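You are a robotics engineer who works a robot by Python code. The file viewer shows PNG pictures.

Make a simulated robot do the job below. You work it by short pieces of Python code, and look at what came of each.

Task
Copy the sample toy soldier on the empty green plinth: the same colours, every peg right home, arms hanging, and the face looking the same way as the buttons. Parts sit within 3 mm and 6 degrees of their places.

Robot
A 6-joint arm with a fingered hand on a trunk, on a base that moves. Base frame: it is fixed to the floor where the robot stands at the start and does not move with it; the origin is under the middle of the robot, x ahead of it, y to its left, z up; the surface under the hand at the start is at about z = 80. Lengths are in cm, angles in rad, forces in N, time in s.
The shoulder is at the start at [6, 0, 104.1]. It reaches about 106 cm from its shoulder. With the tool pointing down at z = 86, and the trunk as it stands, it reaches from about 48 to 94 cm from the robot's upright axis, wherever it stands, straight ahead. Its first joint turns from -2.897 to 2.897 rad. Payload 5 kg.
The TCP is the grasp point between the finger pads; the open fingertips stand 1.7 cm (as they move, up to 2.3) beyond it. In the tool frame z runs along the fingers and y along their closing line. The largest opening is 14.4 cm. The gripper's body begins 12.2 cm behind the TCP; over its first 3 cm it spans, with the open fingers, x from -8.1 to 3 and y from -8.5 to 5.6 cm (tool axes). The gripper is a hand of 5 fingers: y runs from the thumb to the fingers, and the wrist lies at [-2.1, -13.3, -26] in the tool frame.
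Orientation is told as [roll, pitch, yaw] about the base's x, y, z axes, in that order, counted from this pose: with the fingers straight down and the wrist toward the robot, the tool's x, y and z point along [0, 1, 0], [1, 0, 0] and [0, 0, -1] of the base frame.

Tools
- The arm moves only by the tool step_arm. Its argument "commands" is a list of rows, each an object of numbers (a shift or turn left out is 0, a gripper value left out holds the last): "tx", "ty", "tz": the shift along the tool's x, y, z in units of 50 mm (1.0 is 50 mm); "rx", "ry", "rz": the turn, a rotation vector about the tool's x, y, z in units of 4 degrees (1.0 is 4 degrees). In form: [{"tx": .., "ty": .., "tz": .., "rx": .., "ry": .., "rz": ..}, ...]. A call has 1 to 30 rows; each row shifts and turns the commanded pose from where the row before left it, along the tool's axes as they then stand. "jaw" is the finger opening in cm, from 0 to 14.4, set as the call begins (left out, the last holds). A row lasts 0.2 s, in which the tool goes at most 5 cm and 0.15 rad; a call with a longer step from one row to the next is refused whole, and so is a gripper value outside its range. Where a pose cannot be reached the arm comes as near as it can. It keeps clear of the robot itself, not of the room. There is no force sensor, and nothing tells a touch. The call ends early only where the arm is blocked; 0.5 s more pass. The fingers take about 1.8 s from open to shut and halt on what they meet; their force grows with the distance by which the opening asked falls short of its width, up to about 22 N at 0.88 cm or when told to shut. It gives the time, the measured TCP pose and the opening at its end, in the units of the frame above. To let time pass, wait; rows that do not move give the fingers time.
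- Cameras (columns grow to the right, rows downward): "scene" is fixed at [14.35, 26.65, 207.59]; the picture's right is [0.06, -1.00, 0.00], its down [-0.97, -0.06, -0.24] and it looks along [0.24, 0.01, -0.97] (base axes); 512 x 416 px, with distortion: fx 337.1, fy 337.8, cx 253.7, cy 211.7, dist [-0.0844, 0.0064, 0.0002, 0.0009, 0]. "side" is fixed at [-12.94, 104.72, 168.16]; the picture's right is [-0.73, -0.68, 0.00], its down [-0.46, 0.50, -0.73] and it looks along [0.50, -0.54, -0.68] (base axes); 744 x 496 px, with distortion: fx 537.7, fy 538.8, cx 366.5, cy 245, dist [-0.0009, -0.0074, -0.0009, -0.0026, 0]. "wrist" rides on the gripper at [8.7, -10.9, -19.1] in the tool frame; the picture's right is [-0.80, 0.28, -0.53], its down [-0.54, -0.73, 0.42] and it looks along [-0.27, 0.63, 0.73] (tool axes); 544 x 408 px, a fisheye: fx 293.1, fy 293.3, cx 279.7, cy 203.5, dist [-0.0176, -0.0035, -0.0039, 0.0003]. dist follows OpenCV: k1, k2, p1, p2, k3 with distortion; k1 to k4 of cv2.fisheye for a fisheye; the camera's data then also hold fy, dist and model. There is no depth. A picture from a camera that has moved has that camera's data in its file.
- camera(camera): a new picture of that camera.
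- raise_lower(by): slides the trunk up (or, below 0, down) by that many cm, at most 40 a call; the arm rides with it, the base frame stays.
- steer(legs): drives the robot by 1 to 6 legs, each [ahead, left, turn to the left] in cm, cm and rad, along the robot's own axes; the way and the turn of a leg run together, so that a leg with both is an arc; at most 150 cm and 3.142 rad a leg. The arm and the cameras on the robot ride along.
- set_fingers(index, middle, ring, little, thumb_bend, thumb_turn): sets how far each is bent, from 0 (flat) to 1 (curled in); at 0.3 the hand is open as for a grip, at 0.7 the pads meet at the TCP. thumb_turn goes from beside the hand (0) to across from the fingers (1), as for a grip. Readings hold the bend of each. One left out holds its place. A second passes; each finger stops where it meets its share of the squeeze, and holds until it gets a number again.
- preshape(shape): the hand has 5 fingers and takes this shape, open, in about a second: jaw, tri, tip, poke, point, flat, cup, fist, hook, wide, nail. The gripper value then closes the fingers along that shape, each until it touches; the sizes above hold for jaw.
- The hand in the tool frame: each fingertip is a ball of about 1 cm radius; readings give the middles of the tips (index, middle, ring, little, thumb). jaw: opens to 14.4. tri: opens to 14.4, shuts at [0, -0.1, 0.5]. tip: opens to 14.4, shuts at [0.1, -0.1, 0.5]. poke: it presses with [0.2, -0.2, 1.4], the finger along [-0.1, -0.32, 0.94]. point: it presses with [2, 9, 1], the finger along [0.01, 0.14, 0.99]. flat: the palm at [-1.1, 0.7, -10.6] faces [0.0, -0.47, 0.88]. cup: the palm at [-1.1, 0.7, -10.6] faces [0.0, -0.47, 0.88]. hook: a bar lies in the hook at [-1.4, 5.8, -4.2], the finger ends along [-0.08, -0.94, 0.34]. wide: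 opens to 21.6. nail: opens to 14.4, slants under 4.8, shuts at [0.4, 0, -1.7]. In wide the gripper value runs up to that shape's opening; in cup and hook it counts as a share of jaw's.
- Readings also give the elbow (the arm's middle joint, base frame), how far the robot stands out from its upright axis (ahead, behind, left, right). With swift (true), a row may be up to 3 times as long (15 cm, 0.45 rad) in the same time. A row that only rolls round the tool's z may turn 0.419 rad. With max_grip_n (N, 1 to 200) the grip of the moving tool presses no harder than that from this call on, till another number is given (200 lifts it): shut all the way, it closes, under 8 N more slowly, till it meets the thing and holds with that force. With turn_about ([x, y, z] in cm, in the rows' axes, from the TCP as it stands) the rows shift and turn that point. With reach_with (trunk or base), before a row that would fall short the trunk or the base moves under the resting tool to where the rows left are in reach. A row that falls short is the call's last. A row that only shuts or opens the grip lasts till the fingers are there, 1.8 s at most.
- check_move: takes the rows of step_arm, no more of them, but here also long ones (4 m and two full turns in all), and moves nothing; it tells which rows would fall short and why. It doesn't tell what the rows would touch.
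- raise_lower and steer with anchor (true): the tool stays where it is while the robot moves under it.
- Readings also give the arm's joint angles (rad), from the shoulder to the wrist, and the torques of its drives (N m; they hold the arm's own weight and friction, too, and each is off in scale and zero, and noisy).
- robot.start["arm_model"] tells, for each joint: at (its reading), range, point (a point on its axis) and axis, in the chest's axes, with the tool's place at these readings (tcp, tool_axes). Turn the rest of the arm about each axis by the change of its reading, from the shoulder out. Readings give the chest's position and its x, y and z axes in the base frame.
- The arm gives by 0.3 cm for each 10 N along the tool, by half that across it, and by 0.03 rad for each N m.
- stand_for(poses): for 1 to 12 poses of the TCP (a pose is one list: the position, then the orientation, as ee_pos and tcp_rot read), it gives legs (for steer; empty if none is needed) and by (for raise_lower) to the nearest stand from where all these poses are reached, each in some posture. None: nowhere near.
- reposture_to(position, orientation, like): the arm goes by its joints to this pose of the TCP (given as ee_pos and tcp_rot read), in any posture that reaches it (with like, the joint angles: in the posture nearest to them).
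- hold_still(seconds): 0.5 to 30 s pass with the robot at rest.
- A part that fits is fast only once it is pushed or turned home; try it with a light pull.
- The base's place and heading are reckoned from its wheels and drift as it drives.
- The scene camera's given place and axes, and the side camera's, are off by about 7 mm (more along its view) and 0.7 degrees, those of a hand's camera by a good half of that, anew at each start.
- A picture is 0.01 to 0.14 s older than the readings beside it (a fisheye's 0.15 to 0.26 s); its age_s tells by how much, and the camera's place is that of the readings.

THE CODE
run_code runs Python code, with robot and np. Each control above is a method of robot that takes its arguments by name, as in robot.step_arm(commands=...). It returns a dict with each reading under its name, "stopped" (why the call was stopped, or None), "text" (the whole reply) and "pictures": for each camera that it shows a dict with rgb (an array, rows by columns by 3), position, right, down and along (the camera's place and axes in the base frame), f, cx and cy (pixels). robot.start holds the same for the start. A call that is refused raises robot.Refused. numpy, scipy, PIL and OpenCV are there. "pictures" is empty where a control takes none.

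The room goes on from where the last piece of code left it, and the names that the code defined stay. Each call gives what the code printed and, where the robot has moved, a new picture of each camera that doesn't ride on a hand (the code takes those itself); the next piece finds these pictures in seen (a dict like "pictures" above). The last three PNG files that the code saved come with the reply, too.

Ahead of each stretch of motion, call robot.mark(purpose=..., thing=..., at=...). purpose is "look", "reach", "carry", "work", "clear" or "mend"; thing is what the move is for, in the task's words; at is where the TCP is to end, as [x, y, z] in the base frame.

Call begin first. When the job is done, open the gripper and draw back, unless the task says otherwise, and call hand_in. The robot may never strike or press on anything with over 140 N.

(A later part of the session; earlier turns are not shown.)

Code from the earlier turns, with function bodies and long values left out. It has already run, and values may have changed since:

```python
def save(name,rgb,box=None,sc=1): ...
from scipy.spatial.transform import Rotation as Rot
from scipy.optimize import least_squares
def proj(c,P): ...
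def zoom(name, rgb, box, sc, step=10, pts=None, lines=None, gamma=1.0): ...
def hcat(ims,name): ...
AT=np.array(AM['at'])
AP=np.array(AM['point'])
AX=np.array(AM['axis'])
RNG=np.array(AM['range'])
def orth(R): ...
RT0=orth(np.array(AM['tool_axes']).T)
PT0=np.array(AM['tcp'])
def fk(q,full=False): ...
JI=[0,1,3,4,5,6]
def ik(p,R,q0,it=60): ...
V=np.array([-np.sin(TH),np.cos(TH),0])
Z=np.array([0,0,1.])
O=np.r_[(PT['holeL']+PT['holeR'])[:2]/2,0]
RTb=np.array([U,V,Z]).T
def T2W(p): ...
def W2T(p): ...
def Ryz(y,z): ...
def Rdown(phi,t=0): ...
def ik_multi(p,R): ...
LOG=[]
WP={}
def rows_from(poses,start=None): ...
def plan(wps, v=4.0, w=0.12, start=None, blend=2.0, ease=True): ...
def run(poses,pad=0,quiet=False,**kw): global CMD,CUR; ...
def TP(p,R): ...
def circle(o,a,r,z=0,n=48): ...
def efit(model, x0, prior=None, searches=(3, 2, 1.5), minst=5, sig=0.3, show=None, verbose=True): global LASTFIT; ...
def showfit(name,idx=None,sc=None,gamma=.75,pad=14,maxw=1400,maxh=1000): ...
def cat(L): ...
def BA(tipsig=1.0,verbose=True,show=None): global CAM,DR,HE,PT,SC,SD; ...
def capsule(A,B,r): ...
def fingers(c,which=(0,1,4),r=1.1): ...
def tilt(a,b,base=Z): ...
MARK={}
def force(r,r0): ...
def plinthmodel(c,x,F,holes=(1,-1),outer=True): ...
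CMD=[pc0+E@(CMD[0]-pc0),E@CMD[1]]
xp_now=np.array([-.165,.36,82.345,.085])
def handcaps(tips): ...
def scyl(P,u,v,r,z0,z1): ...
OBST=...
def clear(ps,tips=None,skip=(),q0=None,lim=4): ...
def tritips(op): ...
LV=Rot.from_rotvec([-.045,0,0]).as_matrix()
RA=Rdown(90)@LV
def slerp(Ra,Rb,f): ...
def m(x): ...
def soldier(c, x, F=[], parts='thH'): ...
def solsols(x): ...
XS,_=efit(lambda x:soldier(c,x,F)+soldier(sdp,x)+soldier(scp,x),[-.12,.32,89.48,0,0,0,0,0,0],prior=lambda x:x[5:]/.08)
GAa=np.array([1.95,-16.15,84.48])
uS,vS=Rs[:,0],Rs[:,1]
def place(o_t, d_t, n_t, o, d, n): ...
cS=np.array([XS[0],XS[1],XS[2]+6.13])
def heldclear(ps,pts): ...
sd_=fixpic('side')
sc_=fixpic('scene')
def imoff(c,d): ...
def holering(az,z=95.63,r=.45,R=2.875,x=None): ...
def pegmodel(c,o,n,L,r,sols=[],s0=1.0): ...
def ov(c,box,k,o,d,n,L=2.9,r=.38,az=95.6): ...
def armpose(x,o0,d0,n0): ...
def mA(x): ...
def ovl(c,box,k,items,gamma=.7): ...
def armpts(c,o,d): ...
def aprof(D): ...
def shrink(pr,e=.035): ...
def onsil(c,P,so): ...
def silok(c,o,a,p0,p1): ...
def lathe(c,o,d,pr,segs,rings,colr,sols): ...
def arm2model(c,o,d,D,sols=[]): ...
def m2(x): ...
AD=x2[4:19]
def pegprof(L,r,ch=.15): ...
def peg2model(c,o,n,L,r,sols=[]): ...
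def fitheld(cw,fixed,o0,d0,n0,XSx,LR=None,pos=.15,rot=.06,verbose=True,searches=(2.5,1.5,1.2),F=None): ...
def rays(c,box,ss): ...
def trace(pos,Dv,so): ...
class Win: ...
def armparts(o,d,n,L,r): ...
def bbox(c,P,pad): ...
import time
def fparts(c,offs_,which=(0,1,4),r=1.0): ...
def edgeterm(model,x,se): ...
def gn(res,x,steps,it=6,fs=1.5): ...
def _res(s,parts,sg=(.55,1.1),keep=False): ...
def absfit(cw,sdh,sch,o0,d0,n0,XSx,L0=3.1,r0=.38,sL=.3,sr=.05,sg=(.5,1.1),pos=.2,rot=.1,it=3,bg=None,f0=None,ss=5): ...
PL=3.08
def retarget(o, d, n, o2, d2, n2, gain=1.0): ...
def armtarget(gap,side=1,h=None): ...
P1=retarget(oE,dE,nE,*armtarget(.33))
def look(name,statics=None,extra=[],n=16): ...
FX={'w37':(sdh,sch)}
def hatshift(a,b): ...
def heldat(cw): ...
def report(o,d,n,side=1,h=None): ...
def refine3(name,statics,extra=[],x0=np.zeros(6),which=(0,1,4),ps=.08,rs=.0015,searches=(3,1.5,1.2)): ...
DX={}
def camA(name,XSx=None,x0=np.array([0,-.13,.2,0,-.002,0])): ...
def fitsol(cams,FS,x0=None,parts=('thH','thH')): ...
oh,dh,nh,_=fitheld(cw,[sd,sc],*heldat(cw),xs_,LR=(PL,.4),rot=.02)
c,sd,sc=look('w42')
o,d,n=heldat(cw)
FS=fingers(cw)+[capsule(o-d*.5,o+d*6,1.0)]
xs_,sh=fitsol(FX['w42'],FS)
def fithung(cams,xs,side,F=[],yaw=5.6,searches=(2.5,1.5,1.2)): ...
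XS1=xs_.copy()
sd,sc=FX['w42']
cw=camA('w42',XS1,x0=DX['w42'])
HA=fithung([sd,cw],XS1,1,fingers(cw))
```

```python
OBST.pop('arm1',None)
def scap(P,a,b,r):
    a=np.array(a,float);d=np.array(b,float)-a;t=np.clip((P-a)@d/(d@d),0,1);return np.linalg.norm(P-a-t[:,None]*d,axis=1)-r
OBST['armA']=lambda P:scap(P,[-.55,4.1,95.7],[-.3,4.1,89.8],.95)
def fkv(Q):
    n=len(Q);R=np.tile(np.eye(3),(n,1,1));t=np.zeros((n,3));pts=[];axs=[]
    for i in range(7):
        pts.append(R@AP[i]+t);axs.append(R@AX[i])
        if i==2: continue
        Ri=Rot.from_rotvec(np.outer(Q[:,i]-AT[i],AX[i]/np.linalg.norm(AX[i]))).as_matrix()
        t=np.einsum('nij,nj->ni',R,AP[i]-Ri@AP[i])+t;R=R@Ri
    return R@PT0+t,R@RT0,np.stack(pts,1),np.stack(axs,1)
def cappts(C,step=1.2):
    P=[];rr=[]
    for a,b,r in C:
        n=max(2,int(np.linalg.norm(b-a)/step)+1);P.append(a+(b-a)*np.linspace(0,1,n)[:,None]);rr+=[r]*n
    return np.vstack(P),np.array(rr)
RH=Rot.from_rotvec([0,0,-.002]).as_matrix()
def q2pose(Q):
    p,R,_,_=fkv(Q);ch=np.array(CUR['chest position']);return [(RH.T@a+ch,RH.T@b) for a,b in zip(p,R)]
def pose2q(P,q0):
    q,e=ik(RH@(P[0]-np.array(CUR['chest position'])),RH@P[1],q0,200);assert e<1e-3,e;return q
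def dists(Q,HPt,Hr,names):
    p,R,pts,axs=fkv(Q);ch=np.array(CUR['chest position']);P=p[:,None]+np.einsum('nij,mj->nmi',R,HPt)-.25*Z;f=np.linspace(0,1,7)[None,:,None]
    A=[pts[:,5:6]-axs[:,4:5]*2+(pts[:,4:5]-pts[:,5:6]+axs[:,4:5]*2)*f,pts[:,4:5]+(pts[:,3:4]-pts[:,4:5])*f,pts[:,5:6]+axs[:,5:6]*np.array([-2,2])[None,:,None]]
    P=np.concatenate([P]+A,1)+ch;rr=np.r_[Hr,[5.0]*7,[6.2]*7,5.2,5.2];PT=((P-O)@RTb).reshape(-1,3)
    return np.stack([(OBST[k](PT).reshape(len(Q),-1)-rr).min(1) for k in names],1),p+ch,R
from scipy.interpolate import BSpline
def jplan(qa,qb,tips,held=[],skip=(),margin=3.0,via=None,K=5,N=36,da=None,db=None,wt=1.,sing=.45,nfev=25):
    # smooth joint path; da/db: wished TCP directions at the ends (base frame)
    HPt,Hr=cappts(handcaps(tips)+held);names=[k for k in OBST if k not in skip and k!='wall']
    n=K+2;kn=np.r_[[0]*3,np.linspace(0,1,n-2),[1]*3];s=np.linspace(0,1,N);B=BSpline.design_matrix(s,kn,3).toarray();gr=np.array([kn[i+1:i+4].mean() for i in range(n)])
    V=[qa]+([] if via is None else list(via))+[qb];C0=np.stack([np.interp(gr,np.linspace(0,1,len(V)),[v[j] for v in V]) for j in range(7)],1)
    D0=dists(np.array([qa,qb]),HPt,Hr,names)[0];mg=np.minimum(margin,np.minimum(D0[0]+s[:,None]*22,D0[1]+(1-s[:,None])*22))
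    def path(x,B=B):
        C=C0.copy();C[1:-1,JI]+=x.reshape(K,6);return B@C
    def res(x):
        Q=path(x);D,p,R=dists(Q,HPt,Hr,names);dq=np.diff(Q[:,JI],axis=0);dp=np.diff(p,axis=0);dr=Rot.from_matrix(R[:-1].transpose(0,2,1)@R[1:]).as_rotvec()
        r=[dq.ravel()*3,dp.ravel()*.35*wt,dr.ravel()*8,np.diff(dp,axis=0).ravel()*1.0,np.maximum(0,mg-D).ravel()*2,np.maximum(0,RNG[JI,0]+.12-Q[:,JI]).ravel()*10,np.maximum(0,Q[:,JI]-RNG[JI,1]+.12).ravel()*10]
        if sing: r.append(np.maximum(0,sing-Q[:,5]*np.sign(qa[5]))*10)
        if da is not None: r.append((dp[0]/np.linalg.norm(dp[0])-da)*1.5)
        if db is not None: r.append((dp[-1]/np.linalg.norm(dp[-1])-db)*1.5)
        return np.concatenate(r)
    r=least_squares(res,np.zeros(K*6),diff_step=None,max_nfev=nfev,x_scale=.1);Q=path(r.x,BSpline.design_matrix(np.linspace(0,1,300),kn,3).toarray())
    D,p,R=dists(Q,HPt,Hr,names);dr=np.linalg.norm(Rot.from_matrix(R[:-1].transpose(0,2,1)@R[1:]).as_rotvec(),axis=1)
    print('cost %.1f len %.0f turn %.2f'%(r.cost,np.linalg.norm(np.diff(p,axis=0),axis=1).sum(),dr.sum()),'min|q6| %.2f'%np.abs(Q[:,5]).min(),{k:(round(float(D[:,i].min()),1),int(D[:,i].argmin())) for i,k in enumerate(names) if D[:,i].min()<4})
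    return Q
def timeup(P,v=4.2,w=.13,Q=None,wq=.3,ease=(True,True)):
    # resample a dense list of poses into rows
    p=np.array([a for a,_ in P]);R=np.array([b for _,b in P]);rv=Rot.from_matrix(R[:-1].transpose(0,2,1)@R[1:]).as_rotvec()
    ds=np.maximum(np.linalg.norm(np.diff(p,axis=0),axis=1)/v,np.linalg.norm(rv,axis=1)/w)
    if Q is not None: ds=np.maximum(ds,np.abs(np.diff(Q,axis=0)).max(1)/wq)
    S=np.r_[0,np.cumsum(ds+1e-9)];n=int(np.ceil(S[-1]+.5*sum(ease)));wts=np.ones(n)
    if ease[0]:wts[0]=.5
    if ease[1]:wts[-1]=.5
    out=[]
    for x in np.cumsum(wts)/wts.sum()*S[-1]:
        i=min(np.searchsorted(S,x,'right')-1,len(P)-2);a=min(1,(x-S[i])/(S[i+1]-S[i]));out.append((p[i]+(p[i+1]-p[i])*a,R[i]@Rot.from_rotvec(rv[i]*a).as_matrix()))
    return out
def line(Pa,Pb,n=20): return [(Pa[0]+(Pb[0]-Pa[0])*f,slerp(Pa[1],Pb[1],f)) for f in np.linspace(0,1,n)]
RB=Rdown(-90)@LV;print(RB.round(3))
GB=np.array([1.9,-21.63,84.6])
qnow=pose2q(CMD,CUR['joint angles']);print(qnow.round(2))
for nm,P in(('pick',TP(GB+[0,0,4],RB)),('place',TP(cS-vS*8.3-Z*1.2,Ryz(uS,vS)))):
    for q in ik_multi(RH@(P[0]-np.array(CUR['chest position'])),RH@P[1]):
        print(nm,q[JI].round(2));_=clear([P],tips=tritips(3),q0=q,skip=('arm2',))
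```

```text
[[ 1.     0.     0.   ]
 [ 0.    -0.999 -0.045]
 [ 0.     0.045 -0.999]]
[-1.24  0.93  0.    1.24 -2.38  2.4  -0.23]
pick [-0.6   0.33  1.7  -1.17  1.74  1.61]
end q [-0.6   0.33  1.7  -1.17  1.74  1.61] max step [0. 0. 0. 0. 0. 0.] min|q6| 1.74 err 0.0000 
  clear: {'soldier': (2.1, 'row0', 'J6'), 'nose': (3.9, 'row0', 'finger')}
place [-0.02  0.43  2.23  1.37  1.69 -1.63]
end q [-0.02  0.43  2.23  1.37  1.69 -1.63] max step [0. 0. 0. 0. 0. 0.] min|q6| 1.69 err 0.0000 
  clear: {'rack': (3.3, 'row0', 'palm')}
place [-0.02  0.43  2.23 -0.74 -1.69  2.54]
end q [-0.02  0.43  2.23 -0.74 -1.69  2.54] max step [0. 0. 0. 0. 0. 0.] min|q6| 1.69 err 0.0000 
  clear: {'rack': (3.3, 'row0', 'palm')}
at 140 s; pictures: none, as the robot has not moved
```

```python
OBST['soldier']=lambda P:scyl(P,-.1,.25,2.9,82,106)
for tl in(-2.6,0,2,4):
    R=Rot.from_rotvec([np.radians(tl),0,0]).as_matrix()@Rdown(-90);P=TP(GB,R);q=pose2q(P,[-.6,.33,0,1.7,-1.17,1.74,1.61]);print(tl,R[:,2].round(3));_=clear([P],tips=tritips(3),q0=q,skip=('arm2',))
RB=Rot.from_rotvec([np.radians(2),0,0]).as_matrix()@Rdown(-90)
Pout=(CMD[0]+RTb@(vS*3.0)+Z*.3,CMD[1]);Phov=TP(GB+[0,0,3.2],RB)
qa=pose2q(Pout,qnow);qb=pose2q(Phov,[-.6,.33,0,1.7,-1.17,1.74,1.61])
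t=time.time()
qv=pose2q(TP([-12,3,100],slerp(RTb.T@CMD[1],RB,.5)),(qa+qb)/2);print(qv.round(2))
Q1=jplan(qa,qb,tritips(3.6),via=[qv],da=RTb@(vS*.7-uS*.3+Z*.65),db=-Z*.9+RTb@V*-.43,margin=3.5);print(time.time()-t)
P1=line(CMD,Pout)[:-1]+q2pose(Q1);Qd=np.vstack([np.linspace(qnow,qa,20)[:-1],Q1]);ps1=timeup(P1,Q=Qd)
for i,(p,R) in enumerate(ps1):
    Rt=RTb.T@R;print(i,W2T(p).round(1),'x',Rt[:,0].round(2),'z',Rt[:,2].round(2))
_=clear(ps1,tips=tritips(3.6),lim=5)
```

```text
-2.6 [ 0.    -0.045 -0.999]
end q [-0.6   0.37  1.74 -1.14  1.65  1.7 ] max step [0. 0. 0. 0. 0. 0.] min|q6| 1.65 err 0.0000 
  clear: {'table': (2.5, 'row0', 'thumb1'), 'soldier': (-0.7, 'row0', 'J6'), 'rack': (-0.0, 'row0', 'thumb1'), 'plume': (3.8, 'row0', 'finger'), 'nose': (1.3, 'row0', 'finger')}
0 [ 0.  0. -1.]
end q [-0.58  0.35  1.75 -1.09  1.61  1.69] max step [0. 0. 0. 0. 0. 0.] min|q6| 1.61 err 0.0000 
  clear: {'table': (2.5, 'row0', 'finger'), 'soldier': (0.5, 'row0', 'J6'), 'rack': (-0.0, 'row0', 'finger'), 'plume': (3.8, 'row0', 'finger'), 'nose': (1.1, 'row0', 'finger')}
2 [ 0.     0.035 -0.999]
end q [-0.57  0.34  1.76 -1.06  1.58  1.68] max step [0. 0. 0. 0. 0. 0.] min|q6| 1.58 err 0.0000 
  clear: {'table': (2.4, 'row0', 'finger'), 'soldier': (1.5, 'row0', 'J6'), 'rack': (-0.1, 'row0', 'finger'), 'plume': (3.7, 'row0', 'finger'), 'nose': (1.0, 'row0', 'finger')}
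4 [ 0.     0.07  -0.998]
end q [-0.55  0.33  1.76 -1.02  1.55  1.67] max step [0. 0. 0. 0. 0. 0.] min|q6| 1.55 err 0.0000 
  clear: {'table': (2.3, 'row0', 'finger'), 'soldier': (2.5, 'row0', 'J6'), 'rack': (-0.2, 'row0', 'finger'), 'plume': (3.7, 'row0', 'finger'), 'nose': (0.9, 'row0', 'finger')}
Traceback (most recent call last):
  File "code102", line 8, in <module>
    qv=pose2q(TP([-12,3,100],slerp(RTb.T@CMD[1],RB,.5)),(qa+qb)/2);print(qv.round(2))
  File "code101", line 22, in pose2q
    q,e=ik(RH@(P[0]-np.array(CUR['chest position'])),RH@P[1],q0,200);assert e<1e-3,e;return q
                                                                            ^^^^^^
AssertionError: 0.20088029432787852
at 140 s; pictures: none, as the robot has not moved
```

```python
def ovw(cam,w,k=5,pad=48):
    q=WP[w]['q'];_,_,pts,axs=fk(q,True);pts=pts+WP[w]['chest'];c0=pts[5];uv=proj(cam,c0)[0];box=(int(uv[0])-pad,int(uv[1])-pad,int(uv[0])+pad,int(uv[1])+pad)
    L=[proj(cam,np.vstack([circle(c0,axs[5],4.4,z)[0]]*2)[:49]) for z in(-3.5,3.5)]+[proj(cam,[c0,c0+axs[5]*6]),proj(cam,[c0,c0+axs[6]*8]),proj(cam,[c0,c0-axs[4]*8])]
    print('pts4-5',(pts[4]-pts[5]).round(1),'6-5',(pts[6]-pts[5]).round(1),'ax5',RTb.T@axs[5].round(2))
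    return zoom(None,cam['rgb'],box,k,step=20,lines=L)
hcat([ovw(sd_,'w36',7),ovw(sc_,'w36',10,33)],'a.png')
hcat([ovw(FX['w42'][1],'w42',12,33)],'b.png')
q=pose2q(TP(GB,RB),[-.6,.33,0,1.7,-1.17,1.74,1.61]);_,_,pts,axs=fk(q,True);print([W2T(p+np.array(CUR['chest position'])).round(1) for p in pts],[(RTb.T@a).round(2) for a in axs[4:]])
```

```text
pts4-5 [-24.3  -4.   13.1] 6-5 [-1.   4.4 -5.4] ax5 [0.61597312 0.78452349 0.01      ]
pts4-5 [-24.3  -4.   13.1] 6-5 [-1.   4.4 -5.4] ax5 [0.61597312 0.78452349 0.01      ]
pts4-5 [ -7.3 -21.8  15.9] 6-5 [ 5.6 -4.2  0.6] ax5 [ 0.5669506  -0.25993656 -0.78      ]
[array([-49.9, -27.4,  79.1]), array([-50. , -27.4,  96.3]), array([-46.6, -26.2, 106.3]), array([-35.4, -22.1, 128.3]), array([-22.9, -17.6, 125.1]), array([ -0.2,  -9.3, 111.1]), array([ -0.2, -13.3, 105.3])] [array([ 0.81,  0.29, -0.5 ]), array([-0.09,  0.42, -0.9 ]), array([-0.  , -0.57, -0.82])]
at 140 s; pictures: a.png, b.png
```

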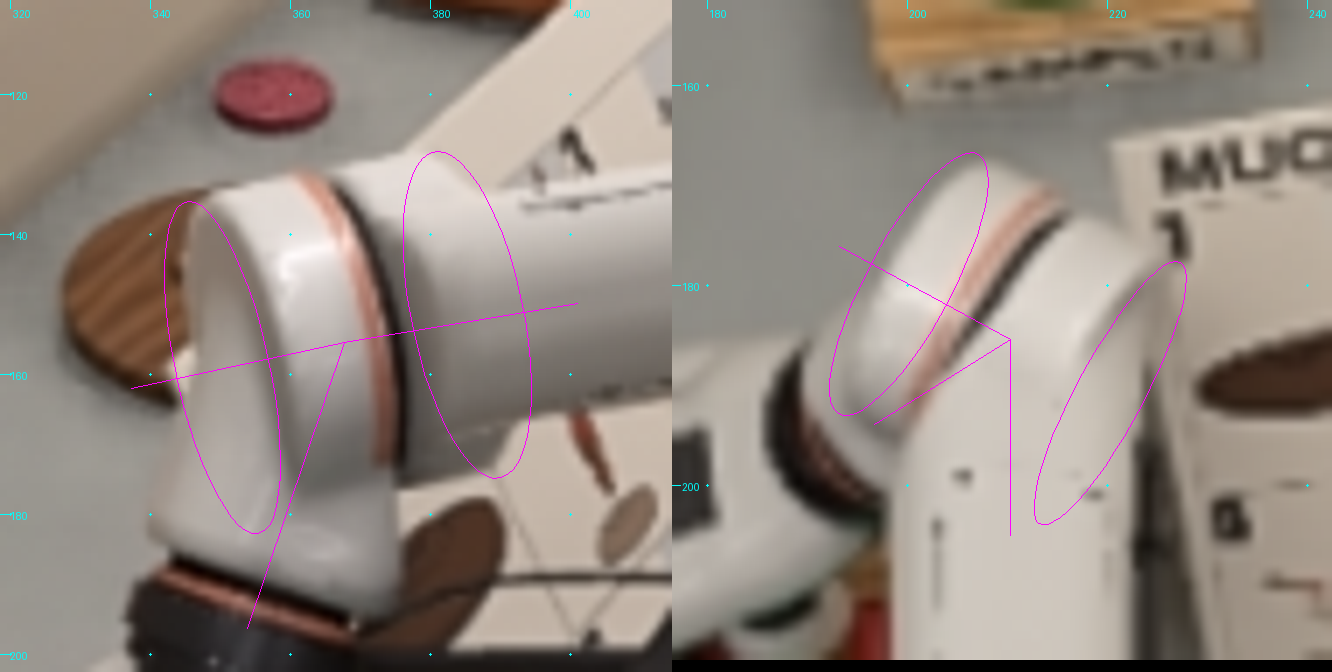

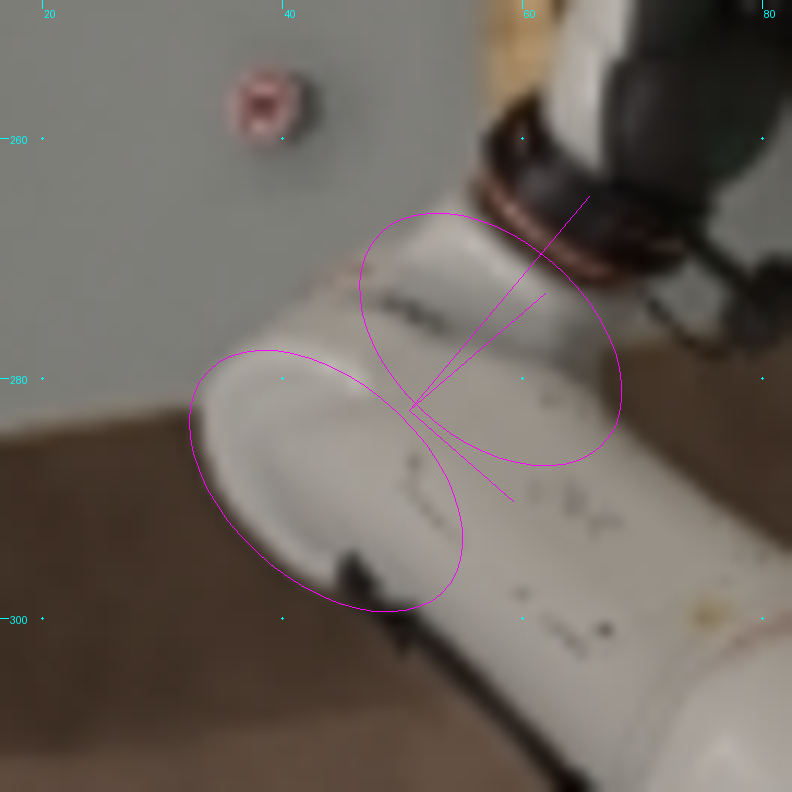

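```python
RB=Rot.from_rotvec([np.radians(3),0,0]).as_matrix()@Rdown(-90)
Pout=(CMD[0]+RTb@(vS*3.0)+Z*.3,CMD[1]);Phov=TP(GB+[0,0,3.2],RB)
qa=pose2q(Pout,qnow);qb=pose2q(Phov,[-.6,.33,0,1.7,-1.17,1.74,1.61]);print(qa.round(2),qb.round(2))
t=time.time();res1=[]
for dv in([0,-.25,0,.1,0,0,0],[0,-.35,0,.45,0,0,0]):
    Q1=jplan(qa,qb,tritips(3.6),via=[(qa+qb)/2+dv],da=RTb@(vS*.5-uS*.4+Z*.75),db=-Z,margin=3.5);print(time.time()-t);res1.append(Q1)
def showps(ps,step=1):
    for i,(p,R) in list(enumerate(ps))[::step]:
        Rt=RTb.T@R;print(i,W2T(p).round(1),'x',Rt[:,0].round(2),'z',Rt[:,2].round(2))
for Q1 in res1:
    P1=line(CMD,Pout)[:-1]+q2pose(Q1);Qd=np.vstack([np.linspace(qnow,qa,20)[:-1],Q1]);ps1=timeup(P1,Q=Qd);showps(ps1)
    _=clear(ps1,tips=tritips(3.6),lim=5)
```

```text
[-1.27  1.    0.    1.11 -2.43  2.46 -0.34] [-0.56  0.3   0.    1.72 -1.06  1.65  1.6 ]
cost 13.2 len 58 turn 2.31 min|q6| 1.65 {'table': (1.8, 0), 'soldier': (3.4, 0), 'rack': (3.1, 299), 'nose': (3.0, 299), 'arm2': (2.3, 299), 'armA': (1.9, 0)}
5.485008239746094
cost 13.3 len 57 turn 2.36 min|q6| 1.65 {'table': (1.8, 0), 'soldier': (3.4, 60), 'rack': (3.1, 299), 'nose': (3.0, 299), 'arm2': (2.3, 299), 'armA': (1.9, 0)}
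10.898671865463257
0 [-0.3  6.7 94.6] x [ 0.12 -0.02 -0.99] z [ 0.07 -1.    0.02]
1 [-1.5  8.4 97.1] x [ 0.15  0.07 -0.99] z [ 0.09 -0.99 -0.06]
2 [ -2.9   8.8 100.3] x [ 0.2   0.19 -0.96] z [ 0.1  -0.98 -0.17]
3 [ -4.3   8.7 103.2] x [ 0.24  0.3  -0.92] z [ 0.11 -0.95 -0.28]
4 [ -5.5   8.  105.8] x [ 0.28  0.41 -0.87] z [ 0.11 -0.91 -0.39]
5 [ -6.5   6.7 108.1] x [ 0.32  0.5  -0.8 ] z [ 0.11 -0.86 -0.49]
6 [ -7.    4.9 109.8] x [ 0.37  0.58 -0.73] z [ 0.1  -0.81 -0.58]
7 [ -6.9   2.5 110.8] x [ 0.42  0.63 -0.65] z [ 0.08 -0.74 -0.67]
8 [ -6.2  -0.4 111. ] x [ 0.48  0.66 -0.57] z [ 0.04 -0.67 -0.74]
9 [ -5.1  -3.4 110.4] x [ 0.55  0.67 -0.5 ] z [ 0.01 -0.6  -0.8 ]
10 [ -3.8  -6.4 109.1] x [ 0.62  0.66 -0.43] z [-0.02 -0.53 -0.85]
11 [ -2.6  -9.2 107.4] x [ 0.69  0.62 -0.36] z [-0.05 -0.46 -0.89]
12 [ -1.6 -11.6 105.3] x [ 0.76  0.58 -0.3 ] z [-0.07 -0.39 -0.92]
13 [ -0.6 -13.7 102.8] x [ 0.82  0.52 -0.24] z [-0.08 -0.32 -0.95]
14 [  0.1 -15.6 100.2] x [ 0.88  0.44 -0.18] z [-0.08 -0.24 -0.97]
15 [  0.8 -17.4  97.5] x [ 0.93  0.35 -0.13] z [-0.08 -0.17 -0.98]
16 [  1.3 -19.1  94.8] x [ 0.96  0.26 -0.09] z [-0.06 -0.11 -0.99]
17 [  1.6 -20.5  92. ] x [ 0.99  0.16 -0.05] z [-0.04 -0.04 -1.  ]
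18 [  1.8 -21.4  89.2] x [ 1.    0.05 -0.01] z [-0.02  0.02 -1.  ]
19 [  1.9 -21.6  87.8] x [1. 0. 0.] z [ 0.    0.05 -1.  ]
end q [-0.56  0.3   1.72 -1.06  1.65  1.6 ] max step [0.08 0.09 0.09 0.09 0.07 0.13] min|q6| 1.65 err 0.0000 
  clear: {'table': (1.7, 'row0', 'camera'), 'soldier': (2.6, 'row0', 'thumb1'), 'rack': (3.1, 'row19', 'finger'), 'plume': (4.3, 'row19', 'finger'), 'nose': (3.1, 'row19', 'finger'), 'arm2': (2.2, 'row19', 'finger'), 'jig': (4.6, 'row0', 'camera'), 'armA': (1.3, 'row0', 'thumb1')}
0 [-0.3  6.7 94.6] x [ 0.12 -0.02 -0.99] z [ 0.07 -1.    0.02]
1 [-1.   8.4 97.6] x [ 0.15  0.06 -0.99] z [ 0.09 -1.   -0.04]
2 [ -1.6   8.8 101.6] x [ 0.2   0.15 -0.97] z [ 0.12 -0.98 -0.13]
3 [ -2.2   8.4 105.5] x [ 0.24  0.25 -0.94] z [ 0.16 -0.96 -0.21]
4 [ -2.6   6.8 108.9] x [ 0.29  0.36 -0.89] z [ 0.2  -0.93 -0.31]
5 [ -2.9   4.4 111. ] x [ 0.32  0.46 -0.83] z [ 0.21 -0.89 -0.41]
6 [ -3.    1.4 111.6] x [ 0.36  0.54 -0.76] z [ 0.2  -0.84 -0.5 ]
7 [ -3.1  -1.6 111.2] x [ 0.41  0.6  -0.69] z [ 0.17 -0.79 -0.59]
8 [ -3.2  -4.4 110.2] x [ 0.46  0.64 -0.62] z [ 0.13 -0.74 -0.66]
9 [ -3.2  -6.9 108.9] x [ 0.52  0.65 -0.55] z [ 0.09 -0.68 -0.73]
10 [ -3.2  -9.2 107.3] x [ 0.59  0.65 -0.48] z [ 0.05 -0.62 -0.79]
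11 [ -3.  -11.1 105.5] x [ 0.65  0.64 -0.41] z [ 0.01 -0.55 -0.84]
12 [ -2.5 -12.8 103.4] x [ 0.72  0.6  -0.34] z [-0.02 -0.48 -0.88]
13 [ -1.8 -14.3 101.3] x [ 0.78  0.55 -0.28] z [-0.04 -0.41 -0.91]
14 [ -1.  -15.8  99.1] x [ 0.84  0.49 -0.23] z [-0.05 -0.34 -0.94]
15 [ -0.2 -17.2  97. ] x [ 0.89  0.42 -0.17] z [-0.06 -0.27 -0.96]
16 [  0.5 -18.5  95. ] x [ 0.93  0.34 -0.12] z [-0.06 -0.19 -0.98]
17 [  1.1 -19.8  93. ] x [ 0.97  0.25 -0.08] z [-0.05 -0.12 -0.99]
18 [  1.5 -20.8  91. ] x [ 0.99  0.15 -0.04] z [-0.03 -0.05 -1.  ]
19 [  1.8 -21.5  88.9] x [ 1.    0.05 -0.01] z [-0.01  0.02 -1.  ]
20 [  1.9 -21.6  87.8] x [1. 0. 0.] z [ 0.    0.05 -1.  ]
end q [-0.56  0.3   1.72 -1.06  1.65  1.6 ] max step [0.06 0.13 0.09 0.09 0.06 0.13] min|q6| 1.65 err 0.0000 
  clear: {'table': (1.7, 'row0', 'camera'), 'soldier': (2.6, 'row0', 'thumb1'), 'rack': (3.1, 'row20', 'finger'), 'plume': (4.3, 'row20', 'finger'), 'nose': (3.1, 'row20', 'finger'), 'arm2': (2.2, 'row20', 'finger'), 'jig': (4.6, 'row0', 'camera'), 'armA': (1.3, 'row0', 'thumb1')}
at 140 s; pictures: none, as the robot has not moved
```

```python
Q1=res1[0];P1=line(CMD,Pout)[:-1]+q2pose(Q1);Qd=np.vstack([np.linspace(qnow,qa,20)[:-1],Q1]);ps1=timeup(P1,Q=Qd,v=3.8,w=.13)
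rr=robot.check_move(commands=rows_from(ps1));print(rr['text'][:200])
assert 'every row is in reach' in rr['text']
robot.mark(purpose='reach',thing='second arm',at=[float(x) for x in T2W(GB).round(1)])
r=run(ps1)
c,sd,sc=look('w43');hatshift('w42','w43')
save('a.png',c['rgb'],sc=2)
zoom('b.png',sd['rgb'],(250,230,420,420),5,step=20)
```

```text
every row is in reach
fingertips at the last pose, as now bent (base frame): [[42.9, 48.6, 86.6], [40.4, 48.0, 86.7], [37.4, 50.9, 95.5], [35.7, 50.7, 96.2], [40.3, 54.0, 87.0]]
t 144.9 stop None pos [40.99, 51.17, 87.49] T [  1.89 -21.5   87.49] rot [-0.001, 0.053, -1.351] open 3.68
  q [-0.565, 0.305, 0.0, 1.721, -1.059, 1.646, 1.609] tau [0.24, -24.2, -0.02, -13.39, -1.83, 0.1, 0.14] chest [-14.29, 34.08, 96.26]
  bend [0.59, 0.6, 0.95, 0.96, 0.6, 1.0] tips [[1.32, 2.91, 0.61], [-1.27, 2.96, 0.56], [-3.54, -1.05, -7.89], [-5.27, -1.16, -8.76], [0.0, -3.09, 0.53]]
  rows 20 meas-cmd T [-0.01  0.13 -0.31] rot [ 0.0006  0.001  -0.0001]
hat shift side (array([ 0.01, -0.08], dtype=float32), 0.993) scene (array([-0.36,  0.38], dtype=float32), 0.777) plinth (array([ 1.81, -1.72], dtype=float32), 0.702)
at 145 s; pictures: scene, side, a.png, b.png
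```

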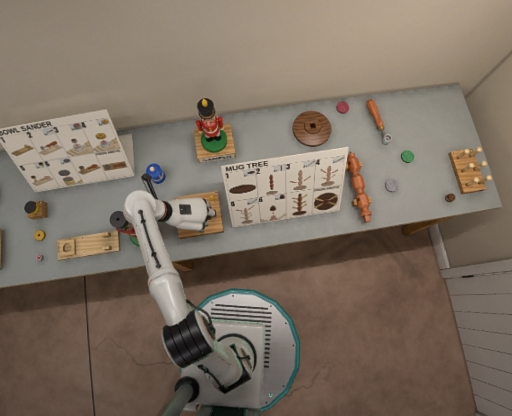

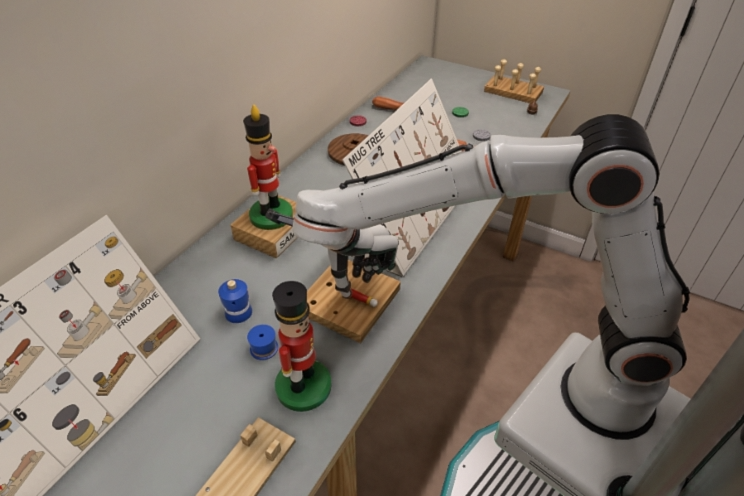

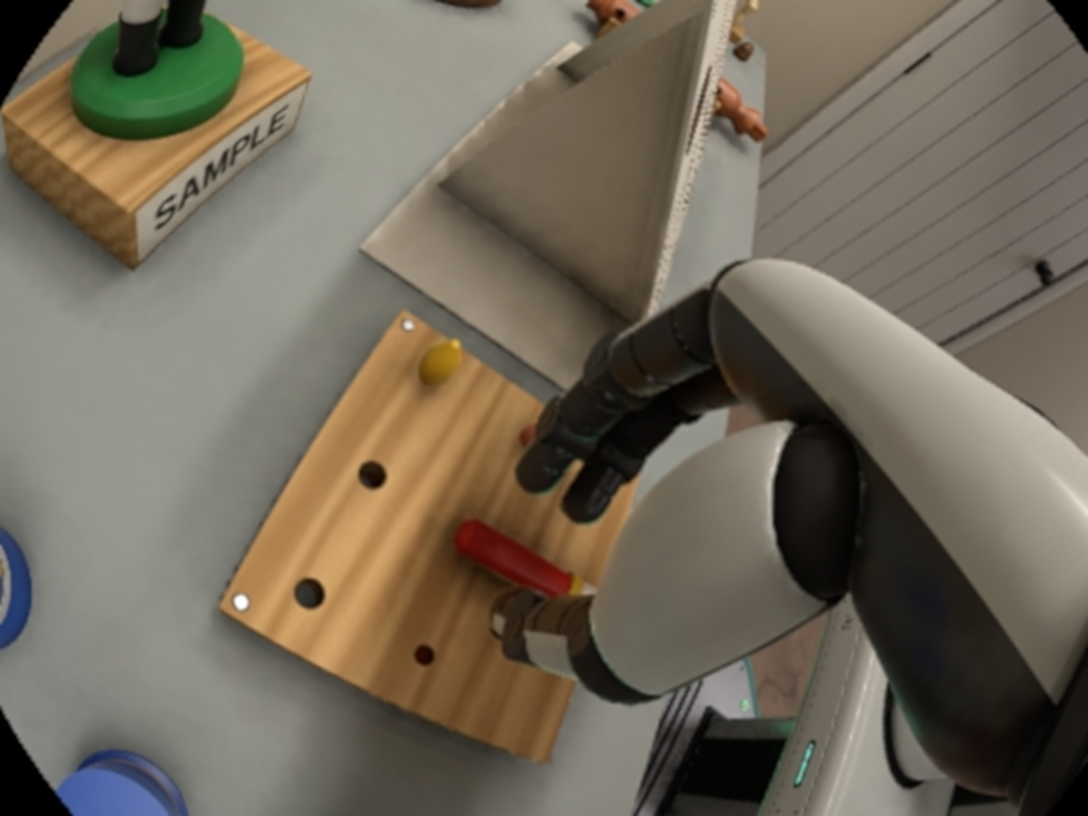

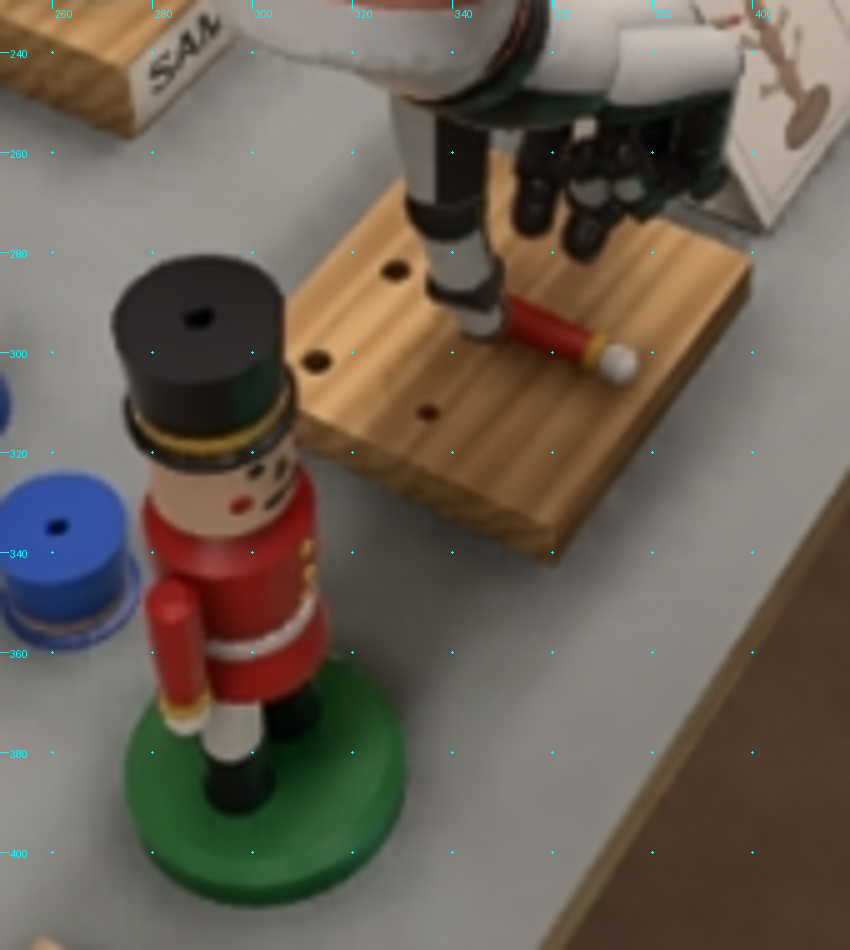

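```python
MARK['ah1']=[(T2W([3.15,-16.09,82.72]),.42,20)]
oB0=T2W([3.15,-21.635,83.68]);dB0=RTb@np.array([-1,-.007,.01]);dB0/=np.linalg.norm(dB0)
marks=lambda ks:(lambda c,F:(c,*cat([circle(o,Z,r,n=n) for k in ks for o,r,n in MARK[k]]),F))
cw=refine3('w43',[marks(['rh1','rh2','ah1']),lambda c,F:arm2model(c,oB0,dB0,AD,F)],searches=(4,2,1.2));showfit('a.png')
print('tips',[W2T(cw['tp']+cw['tR']@t).round(2) for t in cw['tips'][[0,1,4]]])
x,s=efit(lambda x:[plinthmodel(sd,x,solsols(XS1),holes=())],xp_now,prior=lambda x:(x[2:]-xp_now[2:])/.01)
xs_,sh=fitsol([sd],[capsule(*[HA[0]+HA[1]*k for k in(-.3,6)],1.)],XS1,parts=['thH'])
_=fithung([sd],XS1,1);showfit('b.png')
```

```text
n 128 med|r| px 0.25 x [-0.076 -0.259  0.053  0.     0.    -0.   ] sd [0.018 0.027 0.069 0.001 0.001 0.001]
w43 TCP T [  1.838 -21.623  87.559] -cmd [-0.06  0.01 -0.24]
tips [array([  3.15, -24.5 ,  86.8 ]), array([  0.56, -24.55,  86.85]), array([  1.85, -18.51,  87.19])]
n 129 med|r| px 0.09 x [-0.202  0.288 82.345  0.085] sd [0.021 0.021 0.02  0.02 ]
soldier [-0.24   0.27  89.573 -0.001  0.004  0.007 -0.028  0.061  0.004] shoulder centre [-0.218  0.276 95.703] sd [0.076 0.088 0.156 0.005 0.005]
side 1 axis dist 3.92 du -0.12 dz -0.02 swing 2.4 splay -1.5 sd [0.046 0.038 0.04  0.007 0.008]
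at 145 s; pictures: a.png, b.png
```

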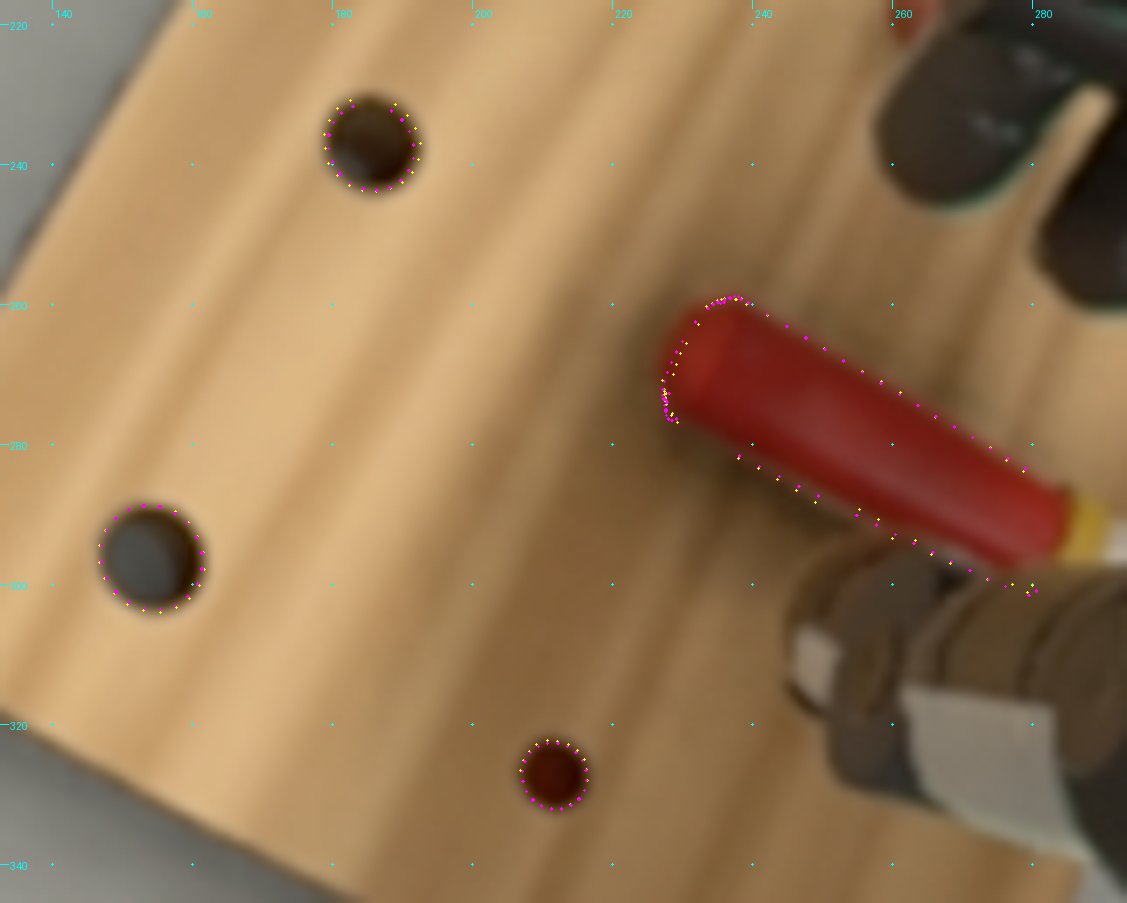

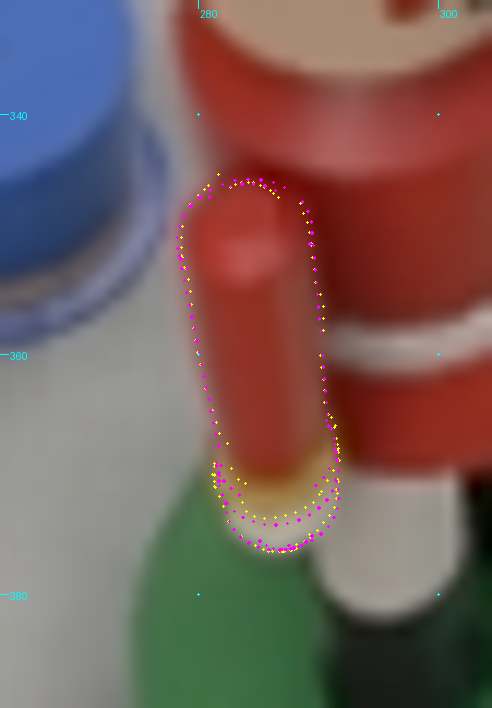

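```python
GBa=W2T(CMD[0])+np.array([-.03,-.1,-3.05])
r=run(plan([TP(GBa,RB)],v=1.3,ease=True),jaw=3.0);free=LOG[-2];force(LOG[-1],free)
c,sd,sc=look('w44',n=4);cw=refine3('w44',[marks(['rh1','rh2','ah1']),lambda c,F:arm2model(c,oB0,dB0,AD,F)],x0=DX['w43'],searches=(4,2,1.2));showfit('a.png')
print('tips',[W2T(cw['tp']+cw['tR']@t).round(2) for t in cw['tips'][[0,1,4]]])
```

```text
t 146.2 stop None pos [41.07, 51.05, 84.28] T [  1.94 -21.64  84.28] rot [0.001, 0.05, -1.352] open 3.19
  q [-0.565, 0.335, 0.0, 1.763, -1.04, 1.566, 1.679] tau [0.1, -23.49, 0.07, -11.81, -1.32, 0.23, 0.16] chest [-14.29, 34.08, 96.26]
  bend [0.62, 0.62, 0.95, 0.96, 0.61, 1.0] tips [[1.14, 2.56, 0.52], [-1.15, 2.47, 0.5], [-3.54, -1.05, -7.89], [-5.27, -1.16, -8.76], [-0.01, -2.52, 0.4]]
  rows 4 meas-cmd T [ 0.07  0.09 -0.47] rot [-0.0024 -0.001  -0.0012]
  dtau [-0.14  0.71  1.58  0.51  0.13  0.02] push T [-0.6  0.5 -2.7]
n 109 med|r| px 0.22 x [-0.282 -0.245  0.017  0.     0.    -0.01 ] sd [0.016 0.023 0.055 0.001 0.001 0.003]
w44 TCP T [  1.707 -21.783  84.367] -cmd [-0.16 -0.05 -0.38]
tips [array([  2.82, -24.33,  83.72]), array([  0.53, -24.21,  83.74]), array([  1.72, -19.25,  84.09])]
at 146 s; pictures: scene, side, a.png
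```

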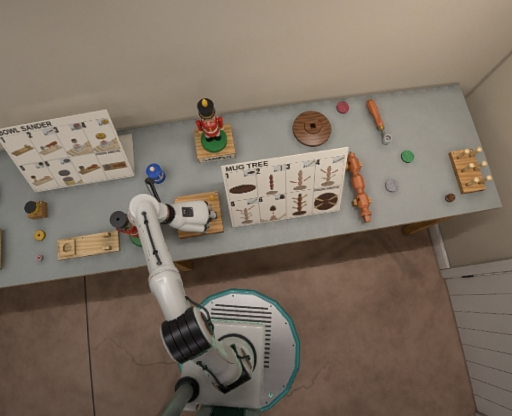

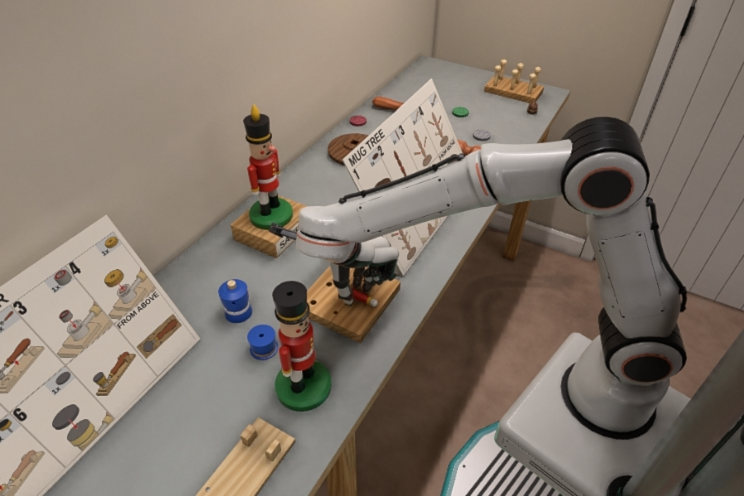

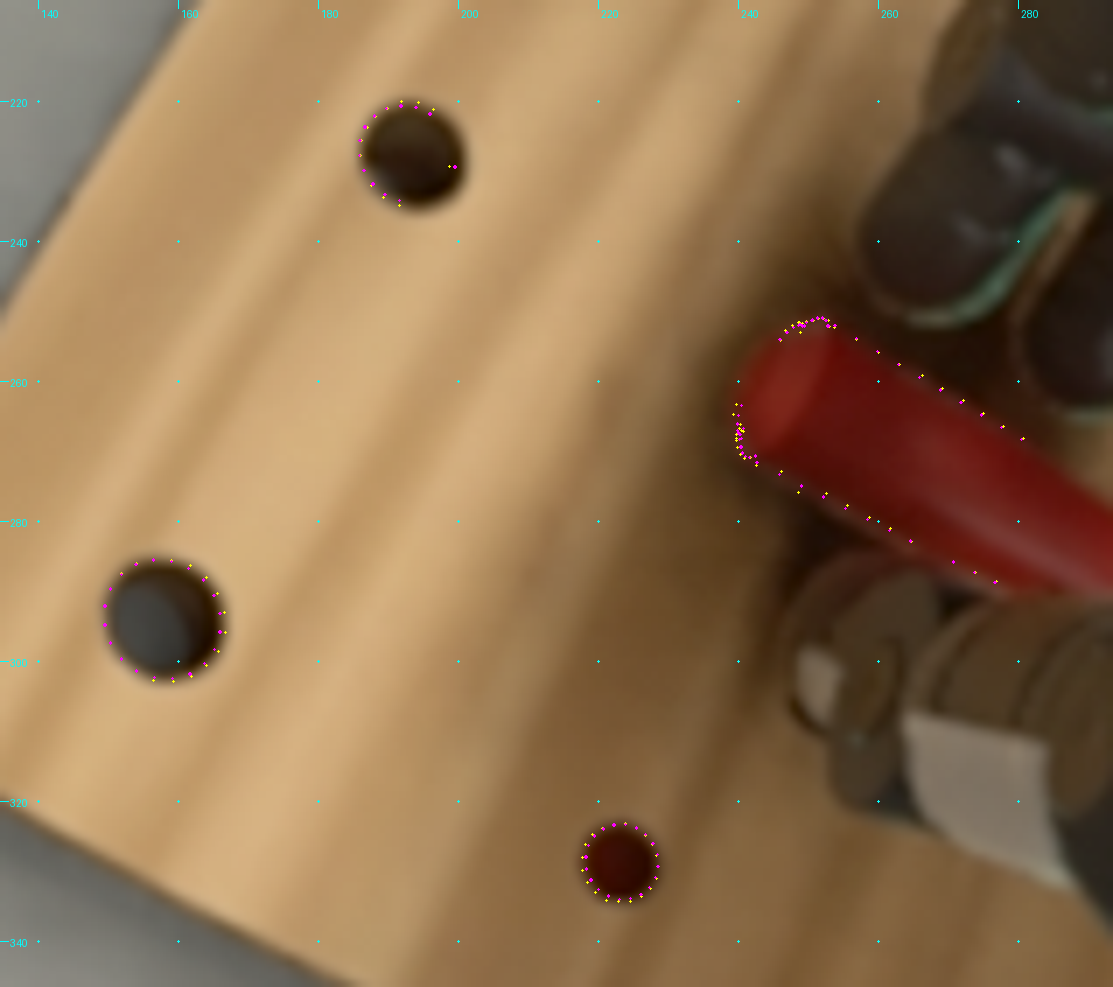

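```python
GBa=GBa+[0,.08,0.02]
r=run([TP(GBa,RB)],pad=2,jaw=0);force(LOG[-1],free)
c,sd,sc=look('w45',n=8);cw=refine3('w45',[marks(['rh1','rh2','ah1'])],x0=DX['w44'],searches=(4,2,1.2),which=(1,4))
def fitfree(cams,o0,d0,F,pos=(.1,.1,.1),rot=(.03,.03),A=None):
    A=RTb if A is None else A
    e1=np.cross(Z,d0) if abs(d0[2])<.8 else RTb@uS;e1=e1/np.linalg.norm(e1);e2=np.cross(d0,e1)
    def f(x): d=d0+x[3]*e1+x[4]*e2;return o0+A@x[:3],d/np.linalg.norm(d)
    x,s=efit(lambda x:[arm2model(k,*f(x),AD,F) for k in cams],np.zeros(5),prior=lambda x:x/np.r_[pos,rot],searches=(3,1.5,1.2),minst=4);return f(x)
oB,dB=fitfree([cw,sd],oB0,dB0,fingers(cw,r=.95),pos=(.03,.03,.03),rot=(.05,.015));print(W2T(oB),RTb.T@dB);showfit('a.png')
ob_t,db_t,nb_t=cw['tR'].T@(oB-cw['tp']),cw['tR'].T@dB,cw['tR'].T@-Z;print(ob_t,db_t,nb_t)
```

```text
t 147.9 stop None pos [40.9, 51.04, 84.48] T [  1.77 -21.61  84.48] rot [-0.002, 0.051, -1.351] open 1.29
  q [-0.567, 0.335, 0.0, 1.761, -1.038, 1.569, 1.679] tau [0.48, -23.85, -0.04, -12.38, -1.45, -0.05, 0.15] chest [-14.29, 34.07, 96.26]
  bend [0.67, 0.68, 0.98, 0.99, 0.66, 1.0] tips [[1.22, 1.56, 0.61], [-1.22, 1.44, 0.46], [-3.48, -0.97, -8.65], [-5.11, -1.02, -9.44], [0.02, -1.59, 0.33]]
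  rows 3 meas-cmd T [-0.1   0.04 -0.29] rot [-0.0014  0.002  -0.    ]
  dtau [ 0.24  0.35  1.01  0.38 -0.15  0.01] push T [ 0.5  0.6 -2.6]
n 59 med|r| px 0.31 x [-0.217 -0.175 -0.193  0.     0.    -0.009] sd [0.02  0.026 0.079 0.001 0.002 0.002]
w45 TCP T [  1.629 -21.662  84.373] -cmd [-0.24 -0.01 -0.4 ]
n 135 med|r| px 0.17 x [-0.021  0.083  0.018 -0.02   0.002] sd [0.026 0.035 0.061 0.013 0.018]
[  3.12933357 -21.55245501  83.69847579] [-0.99985205  0.012597    0.01171278]
[ 1.49999903 -0.09120066  0.67810242] [-0.99994259 -0.0028967  -0.01031602] [0.00126576 0.04964622 0.99876606]
at 148 s; pictures: scene, side, a.png
```

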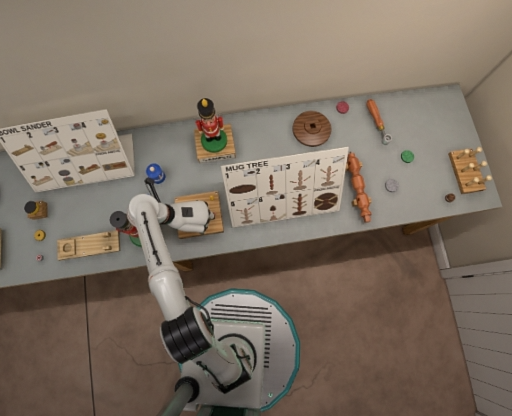

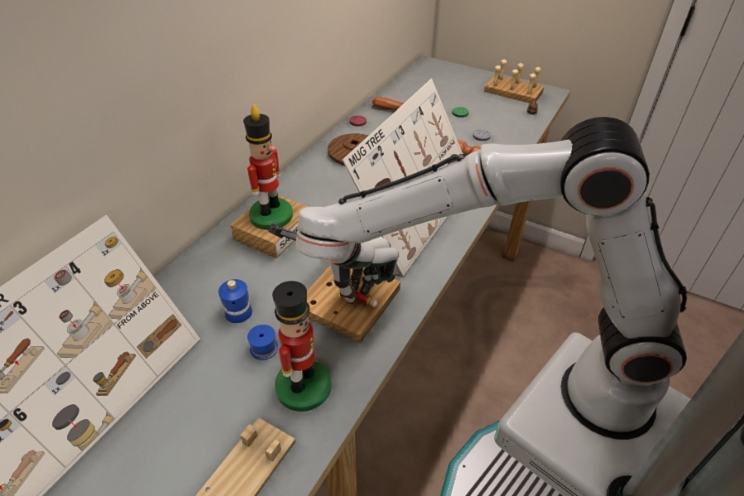

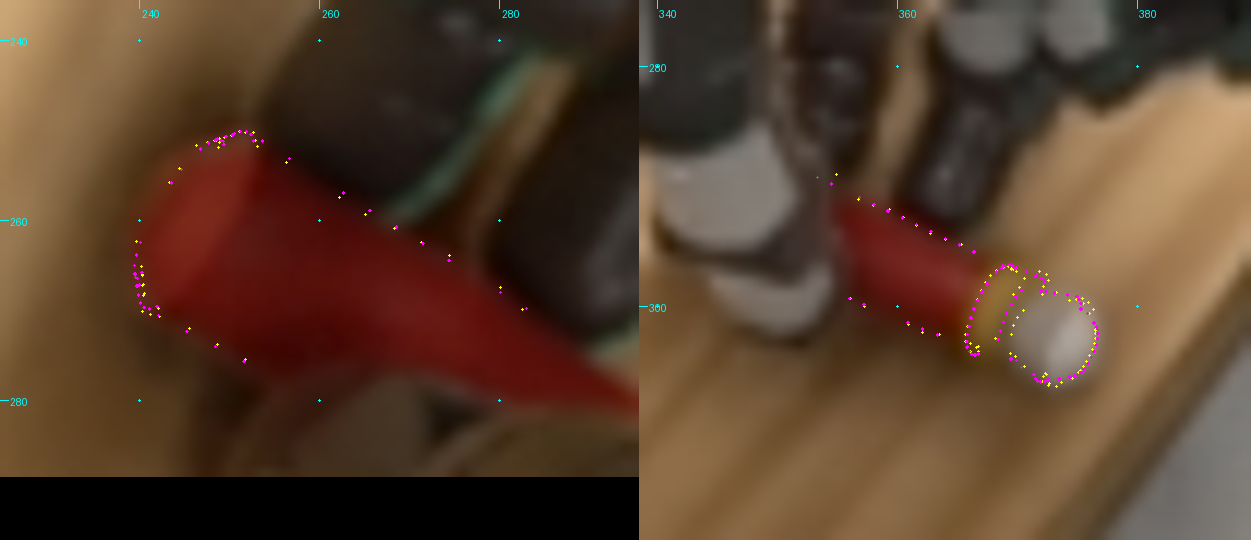

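```python
OBST.pop('arm2',None)
XS2=XS1.copy();XS2[:2]=[-.19,.26];cS2=np.array([-.18,.25,95.63])
hB=cS2+Z*.05
def armtargetB(gap): return T2W(hB-vS*(2.875+PL+gap)),-Z,RTb@vS
def poseB(gap):
    o,d,n=armtargetB(gap);R=orth(np.array([d,n,np.cross(d,n)]).T@np.array([db_t,nb_t,np.cross(db_t,nb_t)]));return o-R@ob_t+Z*.3,R
qnow=pose2q(CMD,CUR['joint angles']);Pl=(CMD[0]+Z*2.9,CMD[1]);qa=pose2q(Pl,qnow)
Ph=poseB(1.0);Pp=poseB(2.2);qb=pose2q(Pp,[-.02,.43,0,2.23,1.37,1.69,-1.63]);qh=pose2q(Ph,qb);print(qa.round(2),qb.round(2),W2T(Ph[0]))
heldB=[(ob_t-db_t*.3,ob_t+db_t*5.9,.92),(ob_t,ob_t+nb_t*2.8,.42)]
res2=[]
for dv in([0,-.2,0,.1,0,0,0],[0,-.3,0,.3,0,-.3,0],[.1,-.2,0,.2,0,.4,0],[0,-.1,0,.1,0,-.8,0]):
    Q2=jplan(qa,qb,CUR['fingertips'],heldB,via=[(qa+qb)/2+dv],da=Z,db=RTb@(vS*.9+uS*.3-Z*.3),margin=3.5,K=6);res2.append(Q2)
```

```text
[-0.56  0.3   0.    1.72 -1.06  1.64  1.61] [-0.01  0.46  0.    2.18  1.3   1.73 -1.62] [ 0.69137469 -7.32195365 94.4772297 ]
cost 8.3 len 18 turn 2.41 min|q6| 1.24 {'table': (3.2, 0), 'card2': (3.5, 148), 'soldier': (2.1, 299), 'rack': (0.7, 0), 'nose': (3.7, 0)}
cost 8.0 len 17 turn 2.26 min|q6| 0.97 {'table': (3.2, 0), 'card2': (3.5, 154), 'soldier': (2.1, 299), 'rack': (0.7, 0), 'nose': (3.7, 0)}
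cost 8.0 len 17 turn 2.26 min|q6| 0.97 {'table': (3.2, 0), 'card2': (3.5, 154), 'soldier': (2.1, 299), 'rack': (0.7, 0), 'nose': (3.7, 0)}
cost 8.0 len 17 turn 2.26 min|q6| 0.97 {'table': (3.2, 0), 'card2': (3.5, 154), 'soldier': (2.1, 299), 'rack': (0.7, 0), 'nose': (3.7, 0)}
at 148 s; pictures: none, as the robot has not moved
```

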